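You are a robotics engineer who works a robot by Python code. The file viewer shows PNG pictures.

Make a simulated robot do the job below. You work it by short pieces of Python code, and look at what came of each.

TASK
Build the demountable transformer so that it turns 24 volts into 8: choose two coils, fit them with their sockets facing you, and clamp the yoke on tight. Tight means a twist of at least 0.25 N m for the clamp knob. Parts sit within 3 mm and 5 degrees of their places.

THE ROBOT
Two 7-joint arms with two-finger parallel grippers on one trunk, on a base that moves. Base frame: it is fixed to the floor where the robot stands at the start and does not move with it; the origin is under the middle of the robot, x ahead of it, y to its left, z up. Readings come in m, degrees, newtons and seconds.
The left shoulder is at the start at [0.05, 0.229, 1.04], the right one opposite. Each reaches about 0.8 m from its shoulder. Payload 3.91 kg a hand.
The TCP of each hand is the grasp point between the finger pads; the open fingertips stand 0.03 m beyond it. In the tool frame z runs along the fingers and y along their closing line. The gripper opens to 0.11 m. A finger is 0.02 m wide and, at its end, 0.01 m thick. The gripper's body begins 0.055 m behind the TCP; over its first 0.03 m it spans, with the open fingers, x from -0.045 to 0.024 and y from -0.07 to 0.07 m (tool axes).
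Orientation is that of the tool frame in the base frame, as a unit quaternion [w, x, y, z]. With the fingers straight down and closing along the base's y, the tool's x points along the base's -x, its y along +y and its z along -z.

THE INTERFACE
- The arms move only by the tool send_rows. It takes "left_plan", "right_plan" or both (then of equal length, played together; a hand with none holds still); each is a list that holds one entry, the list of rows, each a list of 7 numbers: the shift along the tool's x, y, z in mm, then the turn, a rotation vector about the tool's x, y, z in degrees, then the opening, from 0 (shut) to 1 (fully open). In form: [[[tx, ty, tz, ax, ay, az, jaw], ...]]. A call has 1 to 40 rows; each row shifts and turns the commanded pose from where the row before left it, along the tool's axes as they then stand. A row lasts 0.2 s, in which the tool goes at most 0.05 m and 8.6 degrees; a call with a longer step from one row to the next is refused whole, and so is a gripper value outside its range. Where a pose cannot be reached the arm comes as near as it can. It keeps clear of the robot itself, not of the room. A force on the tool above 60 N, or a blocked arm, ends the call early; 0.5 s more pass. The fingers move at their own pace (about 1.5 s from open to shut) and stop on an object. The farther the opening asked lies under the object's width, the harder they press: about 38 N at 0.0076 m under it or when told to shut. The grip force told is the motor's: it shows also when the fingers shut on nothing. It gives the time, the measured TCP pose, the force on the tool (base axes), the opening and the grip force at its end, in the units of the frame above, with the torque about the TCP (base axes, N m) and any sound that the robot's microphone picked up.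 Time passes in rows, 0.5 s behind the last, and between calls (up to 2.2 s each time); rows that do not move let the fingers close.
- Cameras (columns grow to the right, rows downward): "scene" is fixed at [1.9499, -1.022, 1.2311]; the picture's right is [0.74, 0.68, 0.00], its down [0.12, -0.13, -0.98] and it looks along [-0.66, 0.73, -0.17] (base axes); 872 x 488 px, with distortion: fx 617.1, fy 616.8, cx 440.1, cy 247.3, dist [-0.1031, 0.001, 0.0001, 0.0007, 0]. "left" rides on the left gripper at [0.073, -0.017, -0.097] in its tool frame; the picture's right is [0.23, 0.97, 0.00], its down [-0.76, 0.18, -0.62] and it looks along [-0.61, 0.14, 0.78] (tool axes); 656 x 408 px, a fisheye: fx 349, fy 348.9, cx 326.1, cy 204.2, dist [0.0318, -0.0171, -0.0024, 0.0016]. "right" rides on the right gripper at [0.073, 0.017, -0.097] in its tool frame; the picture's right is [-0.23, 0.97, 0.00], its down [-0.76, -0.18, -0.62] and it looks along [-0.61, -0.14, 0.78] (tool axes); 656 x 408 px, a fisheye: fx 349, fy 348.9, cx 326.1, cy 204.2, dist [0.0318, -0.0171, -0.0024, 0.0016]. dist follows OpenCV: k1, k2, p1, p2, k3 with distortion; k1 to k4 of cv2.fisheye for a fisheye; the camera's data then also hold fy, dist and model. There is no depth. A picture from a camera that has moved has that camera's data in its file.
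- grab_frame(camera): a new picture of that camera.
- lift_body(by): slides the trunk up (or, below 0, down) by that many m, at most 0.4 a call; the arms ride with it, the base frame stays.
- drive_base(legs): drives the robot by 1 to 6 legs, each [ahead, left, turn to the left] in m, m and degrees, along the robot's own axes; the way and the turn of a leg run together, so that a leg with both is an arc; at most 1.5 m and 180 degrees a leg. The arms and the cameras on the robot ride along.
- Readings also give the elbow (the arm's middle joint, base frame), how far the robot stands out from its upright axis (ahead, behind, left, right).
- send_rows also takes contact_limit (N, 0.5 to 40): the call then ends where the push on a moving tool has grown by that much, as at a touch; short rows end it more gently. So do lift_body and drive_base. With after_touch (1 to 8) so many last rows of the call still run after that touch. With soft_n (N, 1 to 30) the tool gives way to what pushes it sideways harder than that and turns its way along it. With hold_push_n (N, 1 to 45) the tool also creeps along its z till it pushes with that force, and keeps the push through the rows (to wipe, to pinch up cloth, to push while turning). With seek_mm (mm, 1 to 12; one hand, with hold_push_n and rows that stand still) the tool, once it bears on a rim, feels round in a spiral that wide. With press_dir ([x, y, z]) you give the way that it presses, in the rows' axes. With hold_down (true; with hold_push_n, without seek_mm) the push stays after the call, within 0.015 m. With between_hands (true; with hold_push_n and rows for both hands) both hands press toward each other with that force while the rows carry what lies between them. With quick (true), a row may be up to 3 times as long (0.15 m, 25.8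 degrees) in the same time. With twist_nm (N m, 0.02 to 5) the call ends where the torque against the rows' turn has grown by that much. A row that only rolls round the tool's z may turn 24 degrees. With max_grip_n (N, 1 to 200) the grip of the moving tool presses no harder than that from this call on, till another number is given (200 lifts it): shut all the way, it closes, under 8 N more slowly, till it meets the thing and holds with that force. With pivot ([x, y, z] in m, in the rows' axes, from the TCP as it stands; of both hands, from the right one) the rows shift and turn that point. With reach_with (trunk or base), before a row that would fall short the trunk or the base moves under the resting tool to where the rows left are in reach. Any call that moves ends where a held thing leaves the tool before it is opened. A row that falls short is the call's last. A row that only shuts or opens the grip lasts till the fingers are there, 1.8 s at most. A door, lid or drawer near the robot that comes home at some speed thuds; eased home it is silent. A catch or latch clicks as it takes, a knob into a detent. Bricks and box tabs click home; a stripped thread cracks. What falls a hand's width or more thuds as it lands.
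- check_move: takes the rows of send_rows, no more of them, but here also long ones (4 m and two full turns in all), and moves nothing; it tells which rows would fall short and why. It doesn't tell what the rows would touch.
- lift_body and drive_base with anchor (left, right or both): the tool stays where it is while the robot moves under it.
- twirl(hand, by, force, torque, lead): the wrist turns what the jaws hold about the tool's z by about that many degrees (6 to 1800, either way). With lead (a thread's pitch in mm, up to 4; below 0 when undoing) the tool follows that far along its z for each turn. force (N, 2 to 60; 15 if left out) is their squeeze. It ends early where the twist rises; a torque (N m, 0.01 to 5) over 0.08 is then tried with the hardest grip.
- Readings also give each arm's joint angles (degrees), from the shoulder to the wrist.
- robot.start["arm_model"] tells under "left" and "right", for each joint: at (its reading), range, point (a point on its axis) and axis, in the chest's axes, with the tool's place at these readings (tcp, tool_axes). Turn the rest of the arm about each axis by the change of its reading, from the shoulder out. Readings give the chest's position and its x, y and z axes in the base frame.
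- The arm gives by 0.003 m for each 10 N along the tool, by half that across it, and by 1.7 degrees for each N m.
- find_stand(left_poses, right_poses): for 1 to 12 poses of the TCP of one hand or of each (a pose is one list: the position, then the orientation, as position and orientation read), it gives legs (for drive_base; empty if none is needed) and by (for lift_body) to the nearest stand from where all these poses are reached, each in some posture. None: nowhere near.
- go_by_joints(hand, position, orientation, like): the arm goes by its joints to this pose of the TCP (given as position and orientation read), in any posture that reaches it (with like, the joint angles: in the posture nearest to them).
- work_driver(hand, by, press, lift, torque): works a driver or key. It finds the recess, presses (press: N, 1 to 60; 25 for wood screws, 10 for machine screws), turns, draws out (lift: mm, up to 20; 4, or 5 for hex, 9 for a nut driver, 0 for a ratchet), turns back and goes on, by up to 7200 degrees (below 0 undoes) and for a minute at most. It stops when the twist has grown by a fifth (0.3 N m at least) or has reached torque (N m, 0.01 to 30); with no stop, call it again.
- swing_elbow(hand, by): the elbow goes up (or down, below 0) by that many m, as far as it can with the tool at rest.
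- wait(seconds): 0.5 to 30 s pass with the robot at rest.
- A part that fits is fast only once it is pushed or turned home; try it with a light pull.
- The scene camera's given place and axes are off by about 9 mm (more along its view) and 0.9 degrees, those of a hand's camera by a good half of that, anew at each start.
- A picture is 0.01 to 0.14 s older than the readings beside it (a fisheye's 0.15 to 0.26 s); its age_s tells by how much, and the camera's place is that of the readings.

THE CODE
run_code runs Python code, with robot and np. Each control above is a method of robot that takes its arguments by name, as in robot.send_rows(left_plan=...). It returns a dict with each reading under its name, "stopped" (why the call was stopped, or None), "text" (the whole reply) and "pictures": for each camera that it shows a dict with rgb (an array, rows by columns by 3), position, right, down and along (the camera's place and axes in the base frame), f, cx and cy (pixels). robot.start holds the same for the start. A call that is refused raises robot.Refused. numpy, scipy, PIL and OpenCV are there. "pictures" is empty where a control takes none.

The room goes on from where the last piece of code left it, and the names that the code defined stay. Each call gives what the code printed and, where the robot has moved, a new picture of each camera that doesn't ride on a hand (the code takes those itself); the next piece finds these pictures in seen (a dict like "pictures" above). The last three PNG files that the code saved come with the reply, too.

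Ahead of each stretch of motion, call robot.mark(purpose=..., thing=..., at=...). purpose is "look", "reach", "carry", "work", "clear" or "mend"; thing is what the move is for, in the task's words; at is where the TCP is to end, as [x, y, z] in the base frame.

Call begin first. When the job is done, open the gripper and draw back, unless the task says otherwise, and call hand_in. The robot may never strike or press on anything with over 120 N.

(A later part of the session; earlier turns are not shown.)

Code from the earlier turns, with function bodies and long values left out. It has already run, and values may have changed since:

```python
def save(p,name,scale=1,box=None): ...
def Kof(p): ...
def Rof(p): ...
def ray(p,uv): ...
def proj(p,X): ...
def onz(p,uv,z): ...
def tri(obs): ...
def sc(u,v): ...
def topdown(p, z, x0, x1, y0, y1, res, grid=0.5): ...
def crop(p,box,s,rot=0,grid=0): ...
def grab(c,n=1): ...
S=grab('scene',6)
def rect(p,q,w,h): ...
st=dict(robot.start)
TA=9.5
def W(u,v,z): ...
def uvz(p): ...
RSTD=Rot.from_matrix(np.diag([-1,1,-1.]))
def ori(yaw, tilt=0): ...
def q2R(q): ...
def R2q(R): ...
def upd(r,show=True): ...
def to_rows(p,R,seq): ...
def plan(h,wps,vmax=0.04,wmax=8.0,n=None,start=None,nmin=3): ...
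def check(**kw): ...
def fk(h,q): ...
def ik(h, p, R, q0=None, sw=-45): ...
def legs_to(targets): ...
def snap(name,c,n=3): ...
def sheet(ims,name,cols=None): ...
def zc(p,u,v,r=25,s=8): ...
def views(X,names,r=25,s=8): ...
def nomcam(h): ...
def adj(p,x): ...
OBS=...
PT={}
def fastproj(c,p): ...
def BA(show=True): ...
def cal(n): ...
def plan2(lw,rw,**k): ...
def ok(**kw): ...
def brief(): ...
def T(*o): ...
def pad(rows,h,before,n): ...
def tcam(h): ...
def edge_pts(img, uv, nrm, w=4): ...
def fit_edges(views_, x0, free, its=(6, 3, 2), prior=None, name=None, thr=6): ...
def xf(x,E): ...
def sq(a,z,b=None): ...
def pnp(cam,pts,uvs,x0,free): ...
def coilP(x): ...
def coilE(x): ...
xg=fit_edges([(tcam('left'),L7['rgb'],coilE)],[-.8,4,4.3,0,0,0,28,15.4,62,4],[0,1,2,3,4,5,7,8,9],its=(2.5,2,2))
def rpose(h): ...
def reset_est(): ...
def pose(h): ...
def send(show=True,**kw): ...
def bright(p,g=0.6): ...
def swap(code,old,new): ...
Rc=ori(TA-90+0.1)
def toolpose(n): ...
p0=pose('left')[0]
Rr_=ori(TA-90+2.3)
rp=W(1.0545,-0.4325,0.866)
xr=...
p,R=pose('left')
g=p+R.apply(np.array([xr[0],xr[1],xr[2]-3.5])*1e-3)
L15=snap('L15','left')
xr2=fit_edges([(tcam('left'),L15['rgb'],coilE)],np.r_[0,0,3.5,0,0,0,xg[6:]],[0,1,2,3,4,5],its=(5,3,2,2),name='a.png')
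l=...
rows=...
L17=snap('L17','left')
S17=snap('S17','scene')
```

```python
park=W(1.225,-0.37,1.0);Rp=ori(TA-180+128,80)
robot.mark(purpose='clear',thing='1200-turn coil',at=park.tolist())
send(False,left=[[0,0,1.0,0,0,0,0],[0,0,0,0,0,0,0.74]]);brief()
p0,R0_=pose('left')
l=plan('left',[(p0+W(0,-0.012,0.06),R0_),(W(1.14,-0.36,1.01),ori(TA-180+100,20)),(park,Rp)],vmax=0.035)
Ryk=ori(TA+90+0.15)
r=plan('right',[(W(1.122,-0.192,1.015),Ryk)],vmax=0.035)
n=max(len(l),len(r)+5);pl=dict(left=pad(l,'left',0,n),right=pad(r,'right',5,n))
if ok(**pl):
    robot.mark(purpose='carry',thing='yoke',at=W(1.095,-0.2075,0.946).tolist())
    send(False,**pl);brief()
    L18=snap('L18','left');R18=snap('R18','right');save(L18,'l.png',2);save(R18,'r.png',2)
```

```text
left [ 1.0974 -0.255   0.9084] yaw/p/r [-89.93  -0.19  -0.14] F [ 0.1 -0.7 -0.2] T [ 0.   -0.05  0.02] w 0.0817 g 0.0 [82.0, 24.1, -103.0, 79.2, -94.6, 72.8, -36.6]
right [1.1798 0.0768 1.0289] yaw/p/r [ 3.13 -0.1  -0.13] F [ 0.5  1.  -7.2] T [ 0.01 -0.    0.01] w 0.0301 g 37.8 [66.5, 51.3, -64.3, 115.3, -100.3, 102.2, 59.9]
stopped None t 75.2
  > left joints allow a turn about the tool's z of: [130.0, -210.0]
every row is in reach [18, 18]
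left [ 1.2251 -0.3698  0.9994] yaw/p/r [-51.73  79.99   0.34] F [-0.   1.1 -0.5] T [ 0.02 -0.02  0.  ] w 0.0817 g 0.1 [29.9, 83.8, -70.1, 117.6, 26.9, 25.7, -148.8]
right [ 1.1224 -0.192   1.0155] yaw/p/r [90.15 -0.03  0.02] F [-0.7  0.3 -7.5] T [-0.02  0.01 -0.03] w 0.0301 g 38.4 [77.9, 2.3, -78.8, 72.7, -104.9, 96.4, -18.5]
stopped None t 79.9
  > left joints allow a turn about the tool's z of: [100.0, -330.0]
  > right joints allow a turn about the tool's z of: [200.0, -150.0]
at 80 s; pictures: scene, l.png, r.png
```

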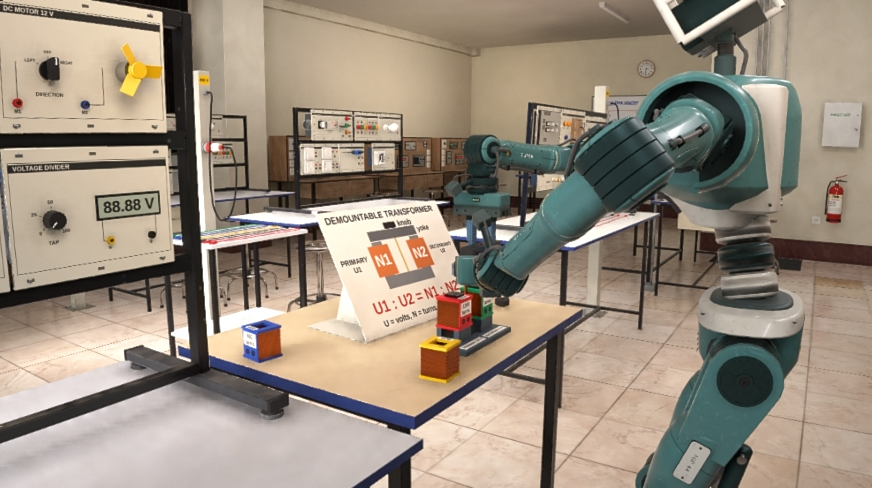

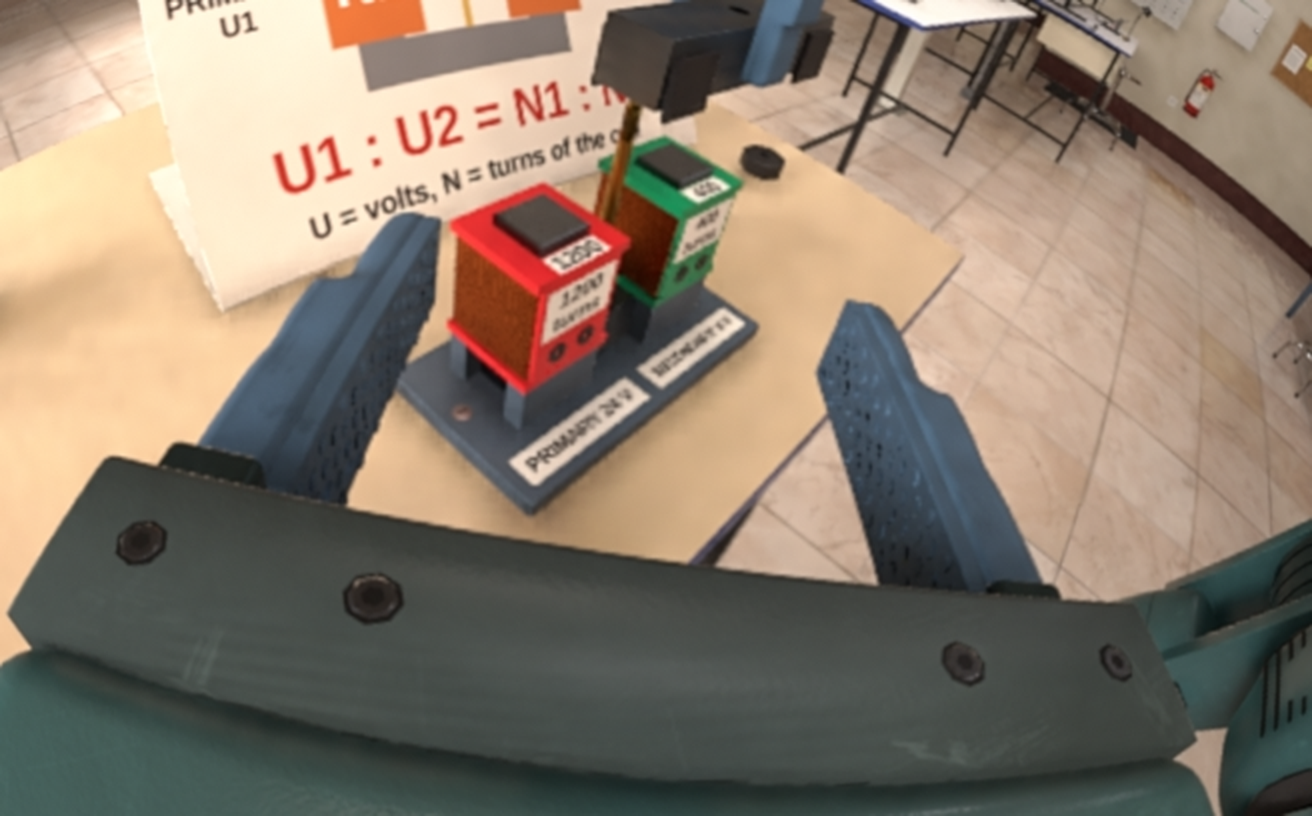

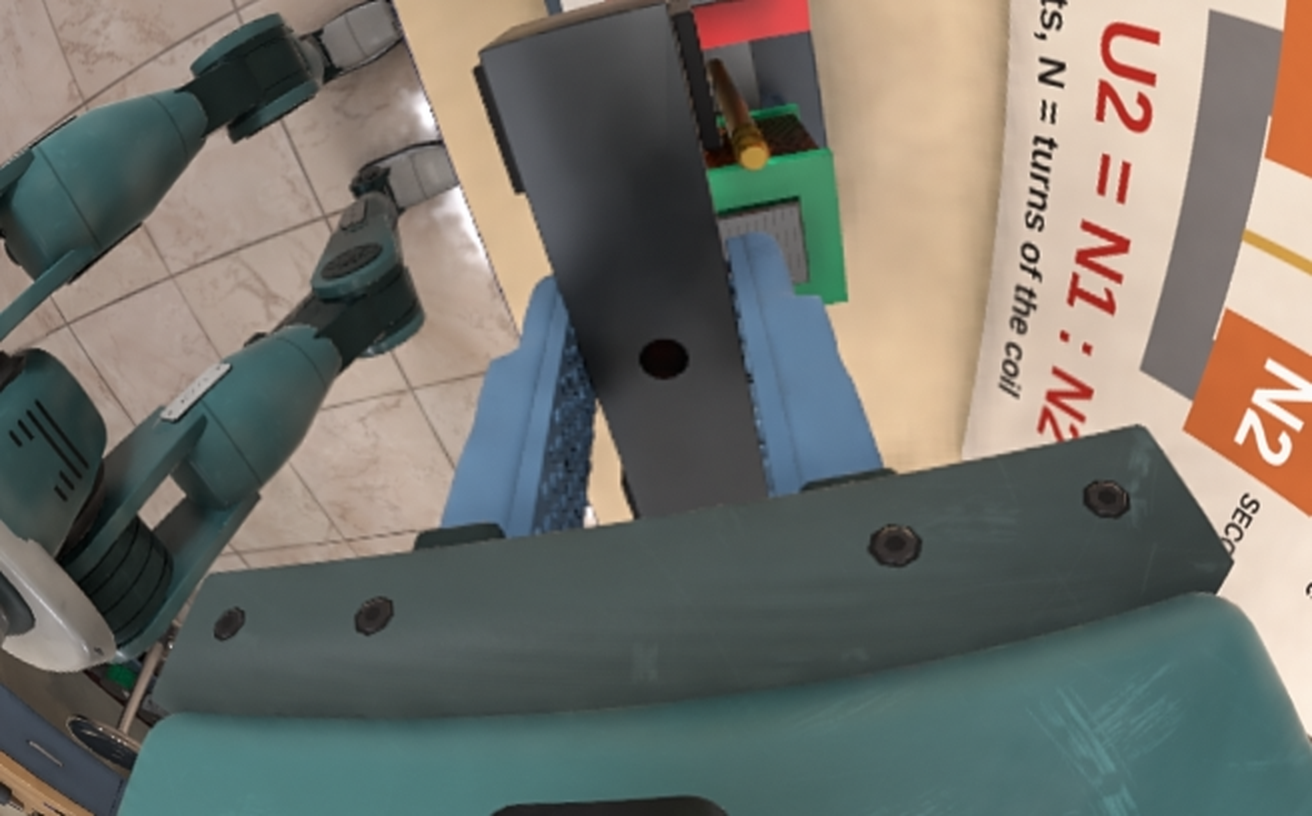

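```python
crop(bright(R18),(225,0,435,200),6,grid=10).save('a.png')
crop(bright(L18),(190,0,430,265),5,grid=10).save('b.png')
sheet([zc(L17,378,120,40,6),zc(L17,345,20,40,6),zc(L17,415,35,40,6),zc(bright(L18),381,81,20,12),zc(bright(L18),315,55,20,12),zc(bright(R18),332,179,20,12)],'c.png',3)
```

```text
at 80 s; pictures: a.png, b.png, c.png
```

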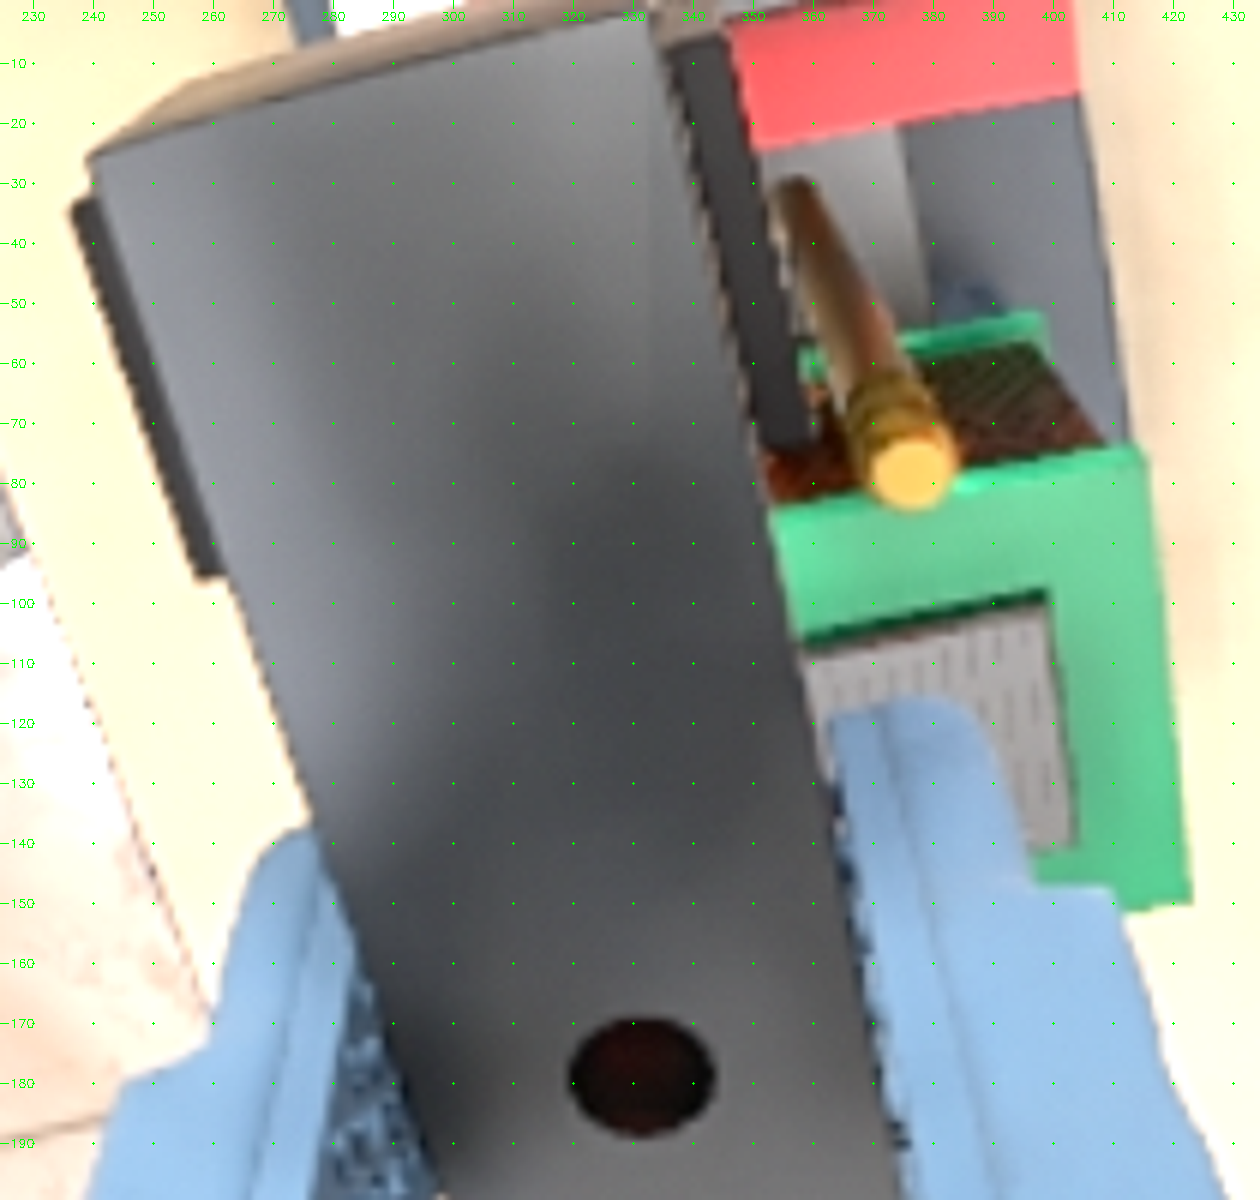

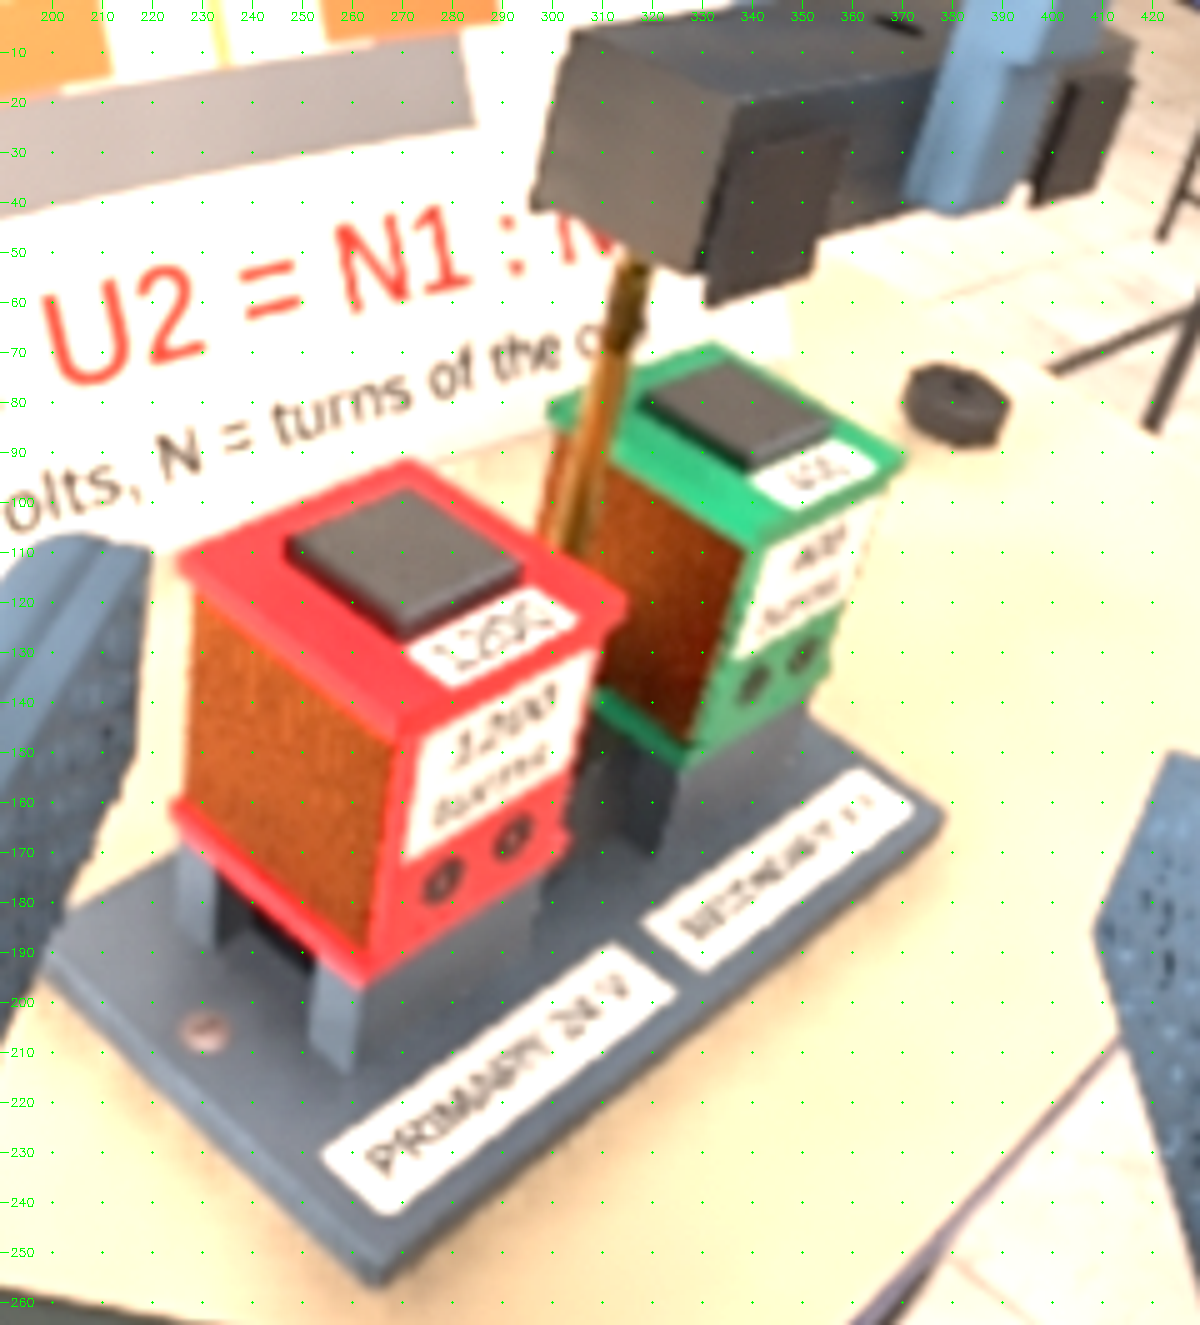

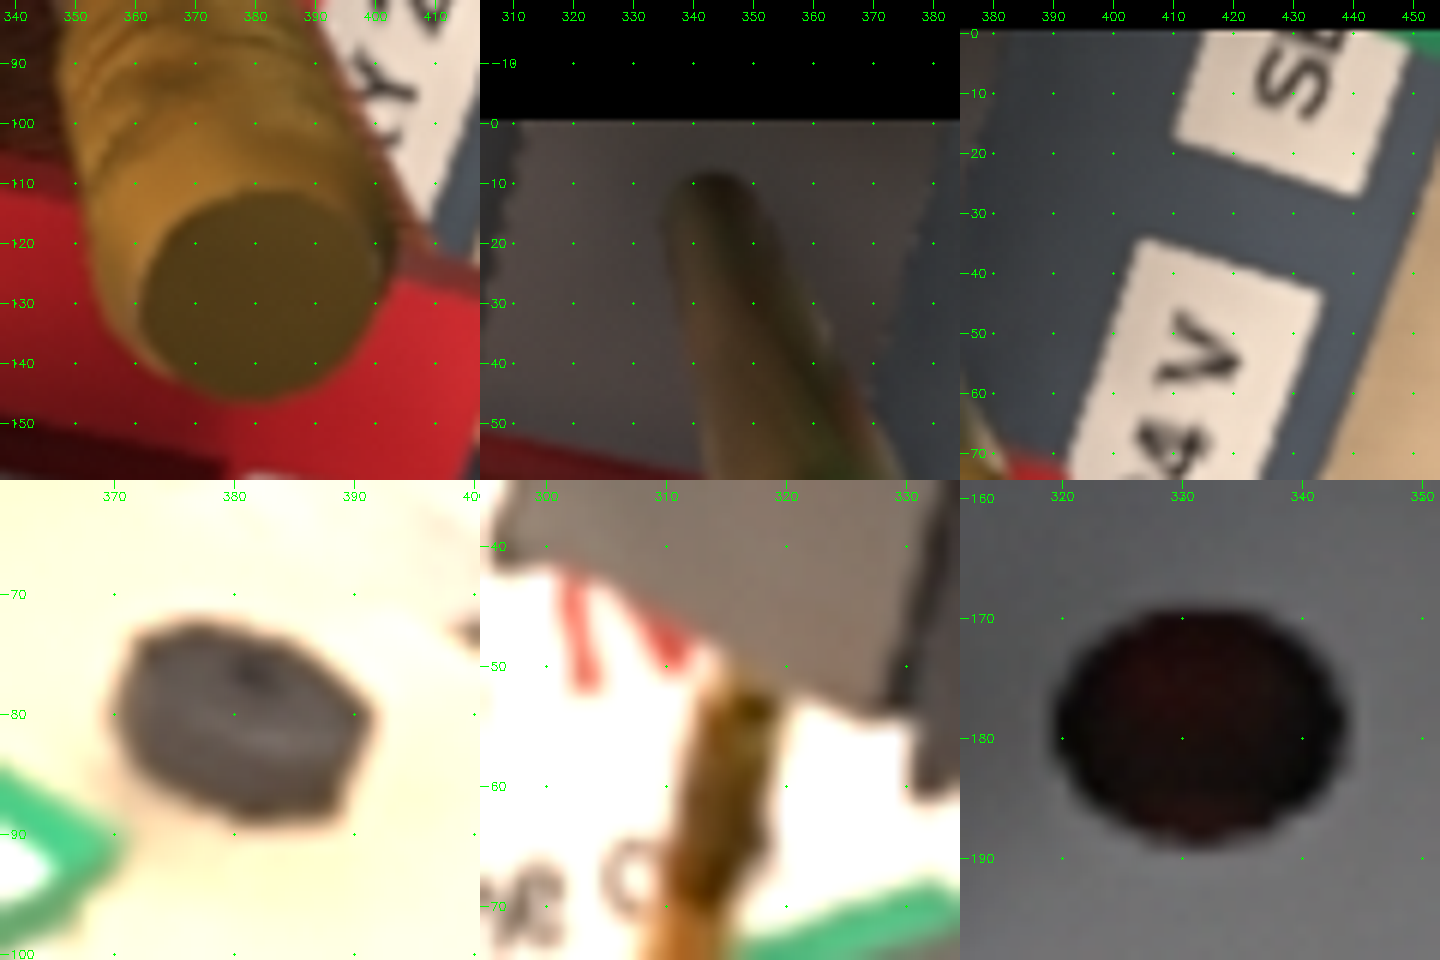

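```python
def add(f,d):
    for k,uv in d.items(): OBS.setdefault(k,{})[f]=uv
add('L16',{'rod':(351.5,39.3),'pB+':(384.7,17),'pF+':(408.8,23.8),'sB-':(388,5.5),'sF-':(412.5,12.7)})
add('L17',{'rod':(380.8,128.7),'pB+':(404.5,34),'pF+':(435.2,43.2),'sB-':(409.7,17.5),'sF-':(441.2,27.3),'rodb':(342.7,15.5)})
add('R10',{'pB+':(63.7,76),'pF+':(70.2,91),'sB-':(68.6,73.3),'sF-':(75,89),'primF':(27,112.7)})
add('L18',{'pB+':(311.7,188),'pF+':(325,198.3),'sB-':(317.5,184),'sF-':(330.5,194.2),'primF':(267,243.3),'primB':(253.3,230.5),'secB':(361.3,152.7),'secF':(372.6,161.5),'scr-':(230.5,205.5),'knob':(381.5,76.5),
 'l1B-':(246,108),'l1F-':(270.5,124.7),'l2B-':(316.3,78.7),'l2B+':(334,70.8),'l2F+':(356.3,83.5),'l2F-':(339.2,92),
 'Yh':(369.5,4.5),'Ya':(336,19.3),'Yb':(303.5,6),'G1':(298.5,81),'G2':(332,67.7),'Rd1':(271.2,91),'tFL':(481,128.5)})
add('R18',{'rod':(376.4,78.5),'rodb':(357,32.8),'Yh':(331.4,178.9),'Ya':(238.7,26.3),'Yb':(332,1.8),'G1':(415.7,75.3),'G2':(423.3,150.3),'Rd1':(404.8,15),'l2B-':(399.6,100),'l2B+':(404.6,141.3)})
BA(False)
p,R=toolpose('R18');print(uvz(p),(R*RSTD.inv()).as_euler('ZYX',degrees=True)-[TA,0,0])
for k in ['rod','rodb','Yh','Ya','Yb','l2B+','l2F+','l2B-','l2F-','l1B-','l1F-','scr+','scr-','knob']: print(k,(R.inv().apply(PT[k]-p)*1000).round(1),uvz(PT[k]))
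for z in (0.007,0.008,0.009): print(z,[(onz(tcam('right'),uv,z)*1000).round(1)[:2] for uv in [(331.4,178.9),(238.7,26.3),(332,1.8),(319.3,178.9),(343.7,178.9),(277,137),(362,126)]])
```

```text
left [ 1.7   1.8   6.5  -0.14  0.27  0.46] [0.2  0.53 0.76 0.09 0.08 0.05]
right [-1.53  4.08 -2.1  -0.16 -0.1   0.01] [0.23 0.54 0.79 0.1  0.09 0.06]
scene [-0.2   8.96 21.76  0.23  0.15 -0.28] [2.98 4.05 2.7  0.23 0.17 0.21]
g [  9.5   0.7  30.2  22.8  25.3  46.1 -63.7 -63.6] cost 72.58115003072957
L1 {'gFL': [0.6, 1.4], 'bFL': [0.9, 0.4]}
L18 {'l2B+': [0.8, 0.3]}
L2 {'l1B-': [-0.8, -0.8]}
S {'signR': [-1.7, 0.0]}
left 0.3
right 0.5
[ 1.1215 -0.1926  1.0158] [90.2071  0.0695  0.0068]
rod [15.1 26.4 60.6] [ 1.0951 -0.2078  0.9552]
rodb [ 15.   26.4 178.7] [ 1.0952 -0.2078  0.8371]
Yh [-1.4 -0.1  7.1] [ 1.1216 -0.1912  1.0087]
Ya [ 60.9 -14.8   7.3] [ 1.1366 -0.2534  1.0085]
Yb [60.7 14.3  8.6] [ 1.1074 -0.2533  1.0072]
l2B+ [-47.7  41.4 104.8] [ 1.0799 -0.1451  0.9109]
l2F+ [-47.9  12.  105. ] [ 1.1093 -0.1448  0.9107]
l2B- [-18.1  42.  106.4] [ 1.0795 -0.1747  0.9093]
l2F- [-17.6  11.7 105.5] [ 1.1097 -0.1751  0.9103]
l1B- [ 77.3  40.4 105.4] [ 1.0814 -0.2701  0.9105]
l1F- [ 77.4  11.  105.3] [ 1.1108 -0.2701  0.9105]
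scr+ [-73.4  26.1 203.4] [ 1.0951 -0.1195  0.8122]
scr- [102.2  26.5 203.8] [ 1.0954 -0.295   0.8121]
knob [-273.    84.5  196.2] [1.036  0.0799 0.8192]
0.007 [array([-1.3, -0. ]), array([ 60.9, -14.8]), array([60.8, 14.3]), array([-0.2, -4.4]), array([-2.3,  4.5]), array([ 20.6, -14.6]), array([17.9, 15.1])]
0.008 [array([-1.9, -0.2]), array([ 60.8, -15. ]), array([60.7, 14.3]), array([-0.9, -4.6]), array([-3. ,  4.4]), array([ 20.1, -14.9]), array([17.4, 15.1])]
0.009 [array([-2.6, -0.3]), array([ 60.7, -15.3]), array([60.6, 14.3]), array([-1.6, -4.8]), array([-3.7,  4.3]), array([ 19.6, -15.1]), array([16.9, 15.1])]
at 80 s; pictures: none, as the robot has not moved
```

```python
p,R=pose('right')
r=plan('right',[(p+R.apply([0.0145,0.023,0.012]),R),(p+R.apply([0.0166,0.0265,0.021]),R)],vmax=0.012)
send(False,right=r);brief()
L19=snap('L19','left');R19=snap('R19','right');save(R19,'r.png',2)
crop(bright(L19),(190,0,430,265),5,grid=10).save('b.png')
crop(bright(R19),(225,0,435,200),6,grid=10).save('a.png')
```

```text
left [ 1.2251 -0.3697  0.9989] yaw/p/r [-51.47  79.95   0.59] F [ 0.4  0.8 -0.1] T [ 0.01 -0.02  0.01] w 0.0817 g 0.1 [29.9, 83.8, -70.1, 117.6, 26.9, 25.7, -148.8]
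right [ 1.096  -0.2088  0.9948] yaw/p/r [90.15 -0.05  0.04] F [-0.3  0.  -8.1] T [-0.01  0.    0.  ] w 0.0301 g 37.5 [77.7, -3.2, -80.1, 60.0, -106.0, 92.8, -25.0]
stopped None t 82.1
  > right joints allow a turn about the tool's z of: [200.0, -140.0]
at 82 s; pictures: scene, r.png, b.png, a.png
```

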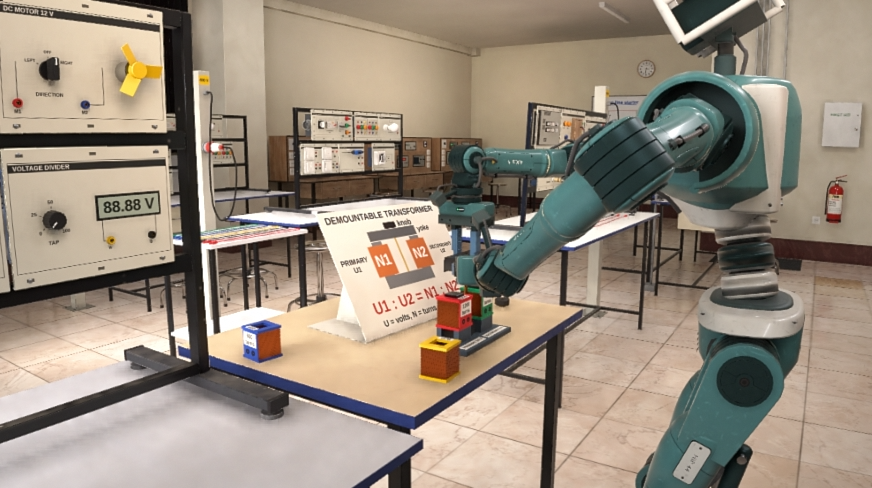

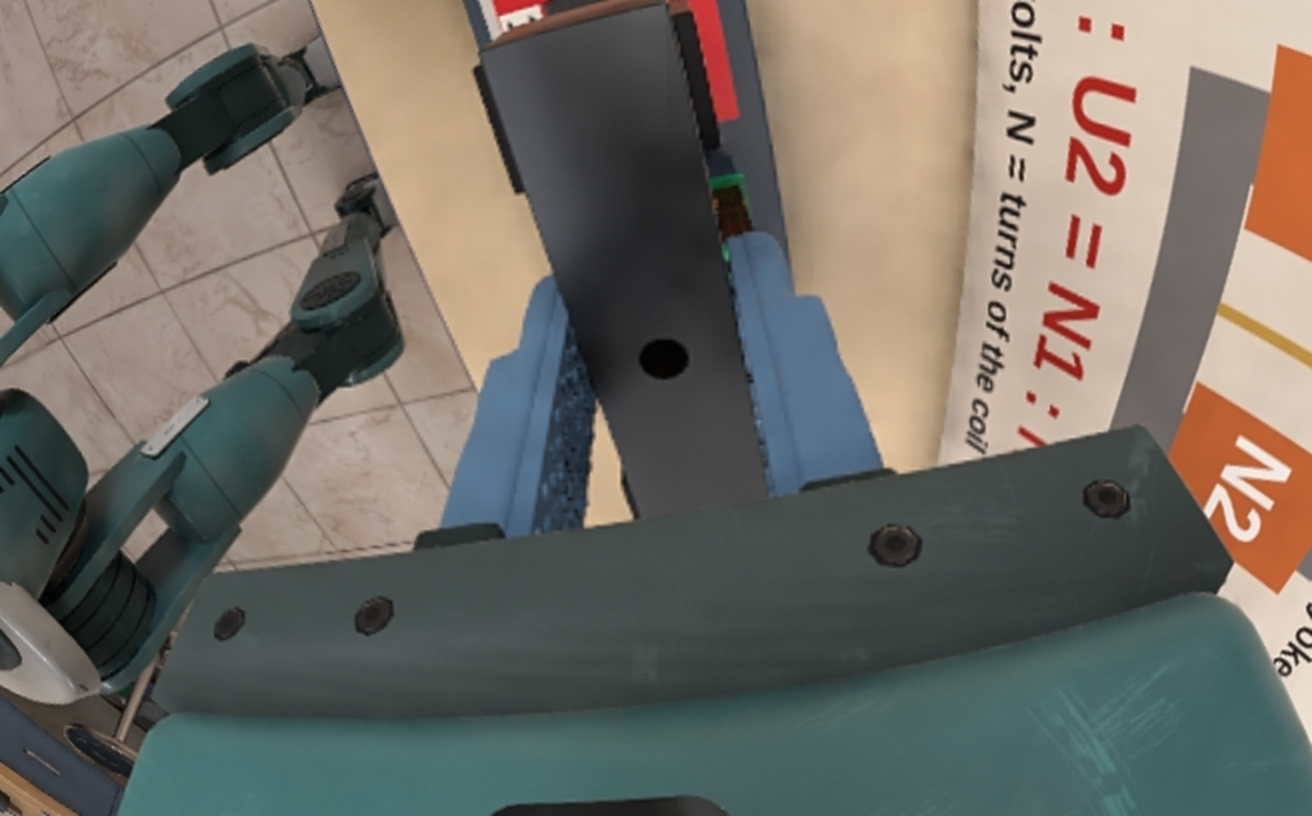

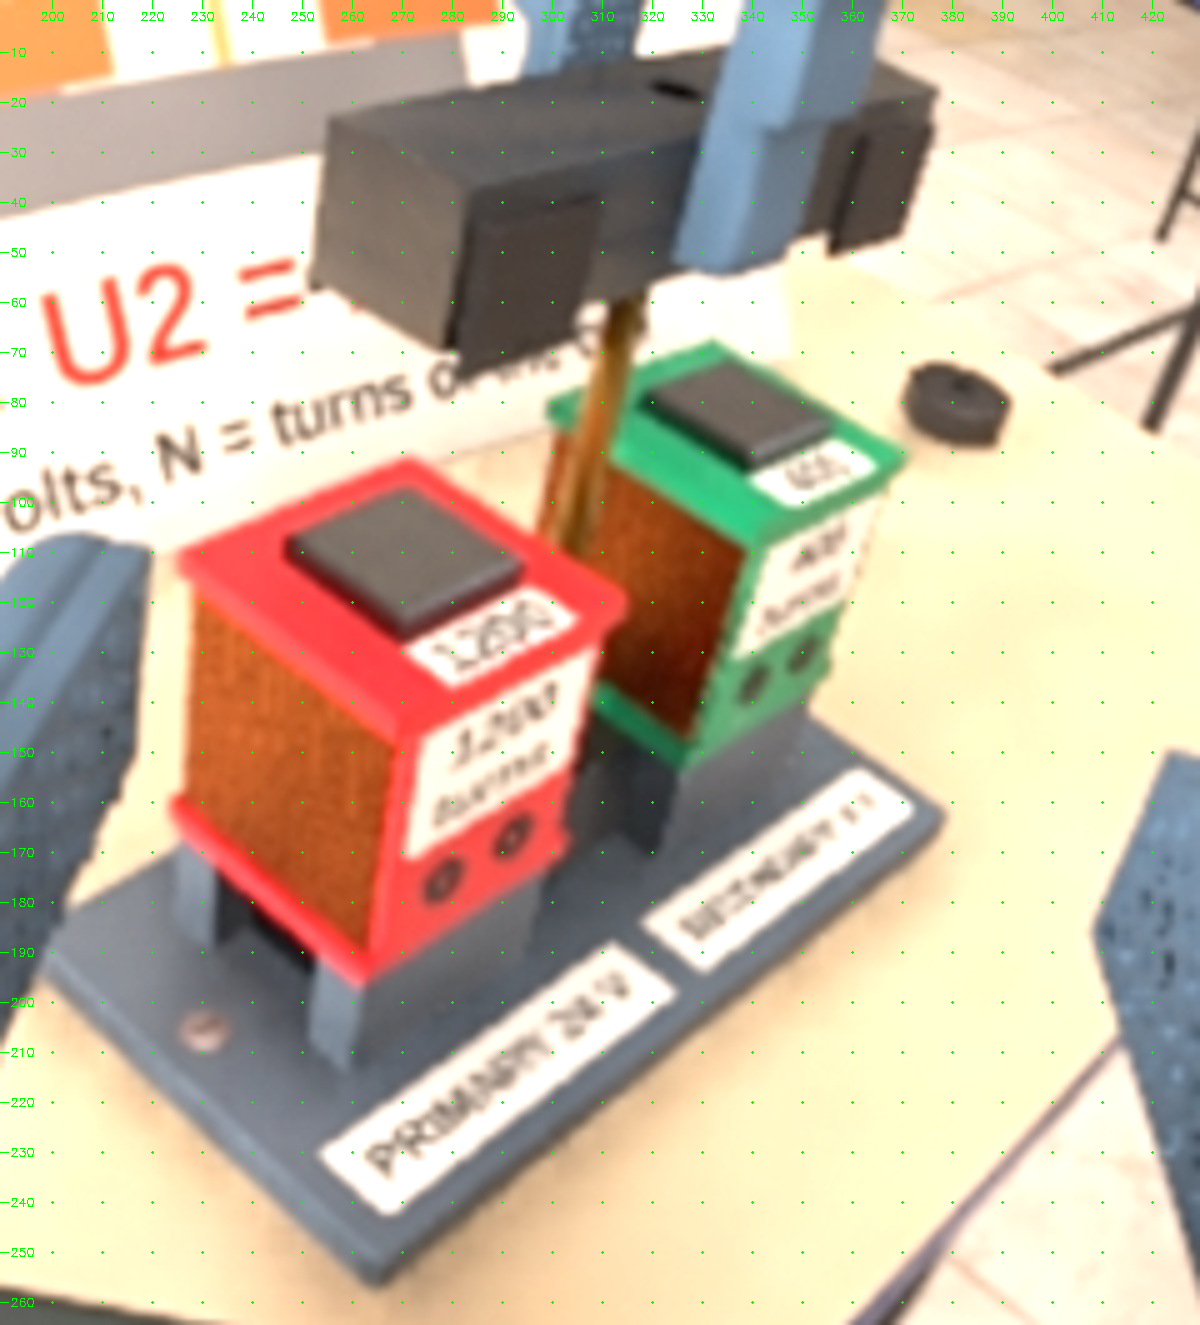

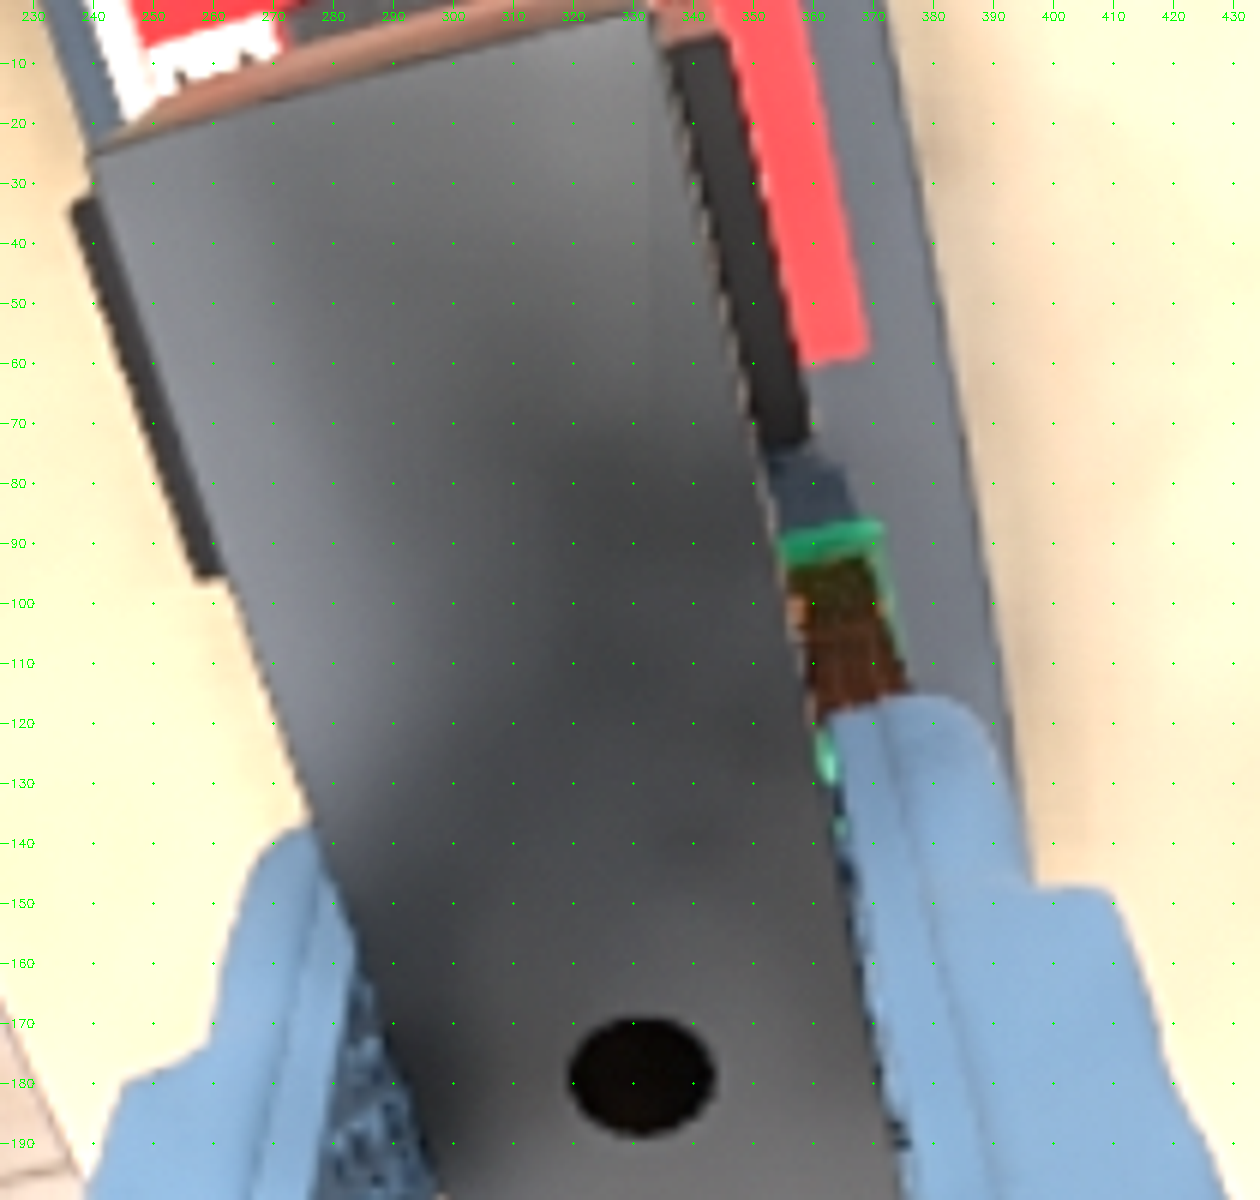

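```python
p18,Rt18=toolpose('R18');t=lambda k:Rt18.inv().apply(PT[k]-p18)
d=onz(tcam('right'),(369.5,58.2),t('Rd1')[2]-0.021)-onz(tcam('right'),(404.8,15),t('Rd1')[2])
zz=t('Rd1')[2]+0.063;d2=onz(tcam('right'),(371.7,86),zz-0.021)-onz(tcam('right'),(398.3,51),zz)
print(d*1000,d2*1000)
e=(t('rod')+(d+d2)/2)*1000-[-1.6,-0.1,0];print('rod rel. hole',e)
print('left cam: axis at hole height',proj(cal('L18'),np.r_[PT['rod'][:2],PT['Yh'][2]-0.021]),'seen (325,17.5)')
if np.hypot(*e[:2])<1.3:
    rows=[[e[0]*.8,e[1]*.8,1.5,0,0,0,0]]+[[0,0,d,0,0,0,0] for d in [2,2,2,2,3,4,5,5,5,5,4,3,2,2,2,1.5,1]]
    print(sum(r[2] for r in rows))
    send(False,right=rows,contact_limit=10);brief()
    L20=snap('L20','left');R20=snap('R20','right');save(R20,'r.png',2)
    crop(bright(L20),(190,0,430,265),5,grid=10).save('b.png')
```

```text
[-16.9566 -26.9018 -21.    ] [-17.6701 -27.1916 -21.    ]
rod rel. hole [-0.6466 -0.5059 39.577 ]
left cam: axis at hole height [325.0455  17.5846] seen (325,17.5)
52.0
left [ 1.2253 -0.3696  0.9987] yaw/p/r [-51.48  79.92   0.66] F [ 0.3  0.  -1. ] T [ 0.01 -0.04  0.01] w 0.0817 g 0.1 [29.9, 83.7, -70.1, 117.5, 26.9, 25.7, -148.8]
right [ 1.0965 -0.2082  0.9442] yaw/p/r [90.15  0.02  0.09] F [-2.4 -1.3  1.9] T [-0.06 -0.02  0.02] w 0.0301 g 37.7 [73.5, -3.9, -82.9, 57.4, -108.3, 87.7, -26.3]
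stopped None t 85.9
  > right joints allow a turn about the tool's z of: [210.0, -140.0]
at 86 s; pictures: scene, r.png, b.png
```

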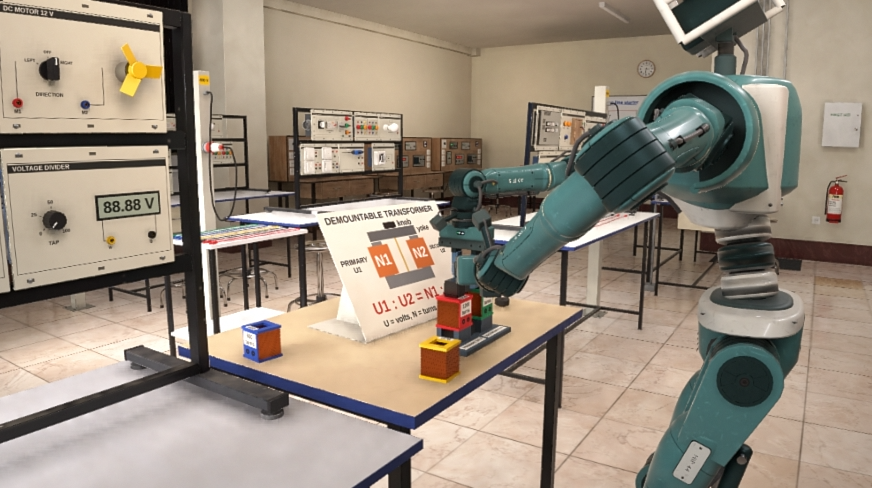

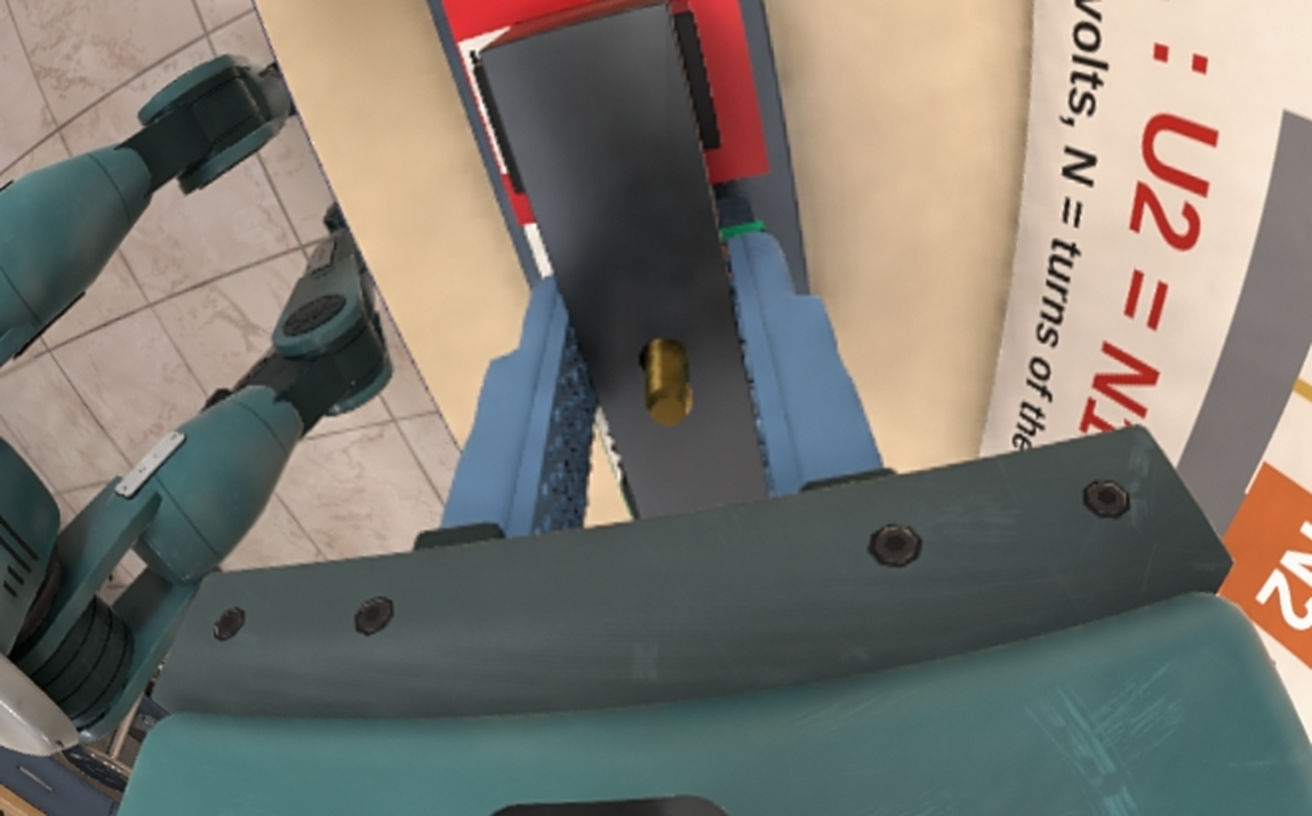

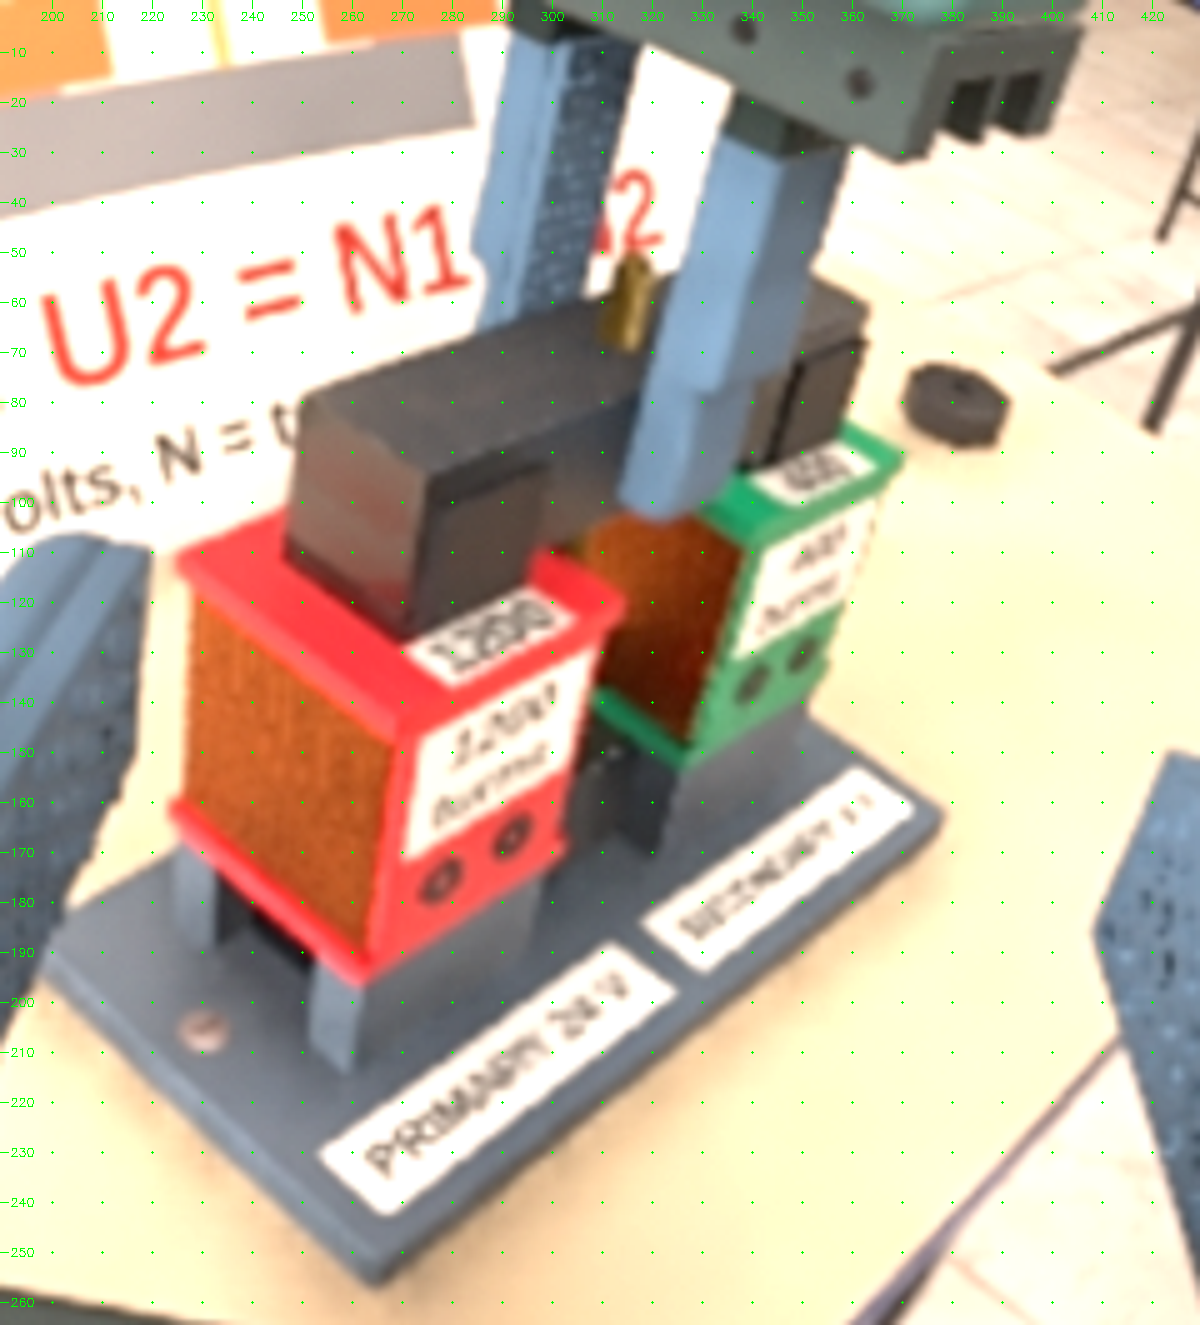

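```python
p0,R0_=pose('right');pY=p0.copy()
robot.mark(purpose='clear',thing='yoke',at=(p0+[0,0,0.05]).tolist())
send(False,right=[[0,0,0,0,0,0,0.56]])
r=plan('right',[(p0+W(0,0.01,0.045),R0_),(W(1.08,-0.08,0.99),R0_),(W(1.036,0.072,0.885),R0_)],vmax=0.04)
if ok(right=r):
    robot.mark(purpose='reach',thing='clamp knob',at=W(1.036,0.08,0.834).tolist())
    send(False,right=r);brief()
    L21=snap('L21','left');R21=snap('R21','right');save(R21,'r.png',2)
    crop(bright(L21),(190,0,430,265),5,grid=10).save('b.png')
    uv=proj(cal('R21'),PT['knob']);sheet([zc(bright(R21),*uv,50,9),zc(bright(S),501,302,15,30)],'a.png')
```

```text
every row is in reach [12]
left [ 1.2255 -0.3694  0.9985] yaw/p/r [-51.49  79.91   0.62] F [0.3 0.  0.3] T [ 0.04  0.01 -0.01] w 0.0817 g 0.1 [29.9, 83.8, -70.1, 117.6, 26.9, 25.7, -148.8]
right [1.0353 0.0725 0.8845] yaw/p/r [90.15 -0.05  0.16] F [ 0.2  0.5 -0.1] T [-0.   -0.02  0.  ] w 0.0618 g 0.0 [67.4, 31.6, -81.9, 66.7, -106.4, 78.7, -51.5]
stopped None t 90.7
  > right joints allow a turn about the tool's z of: [230.0, -120.0]
at 91 s; pictures: scene, r.png, b.png, a.png
```

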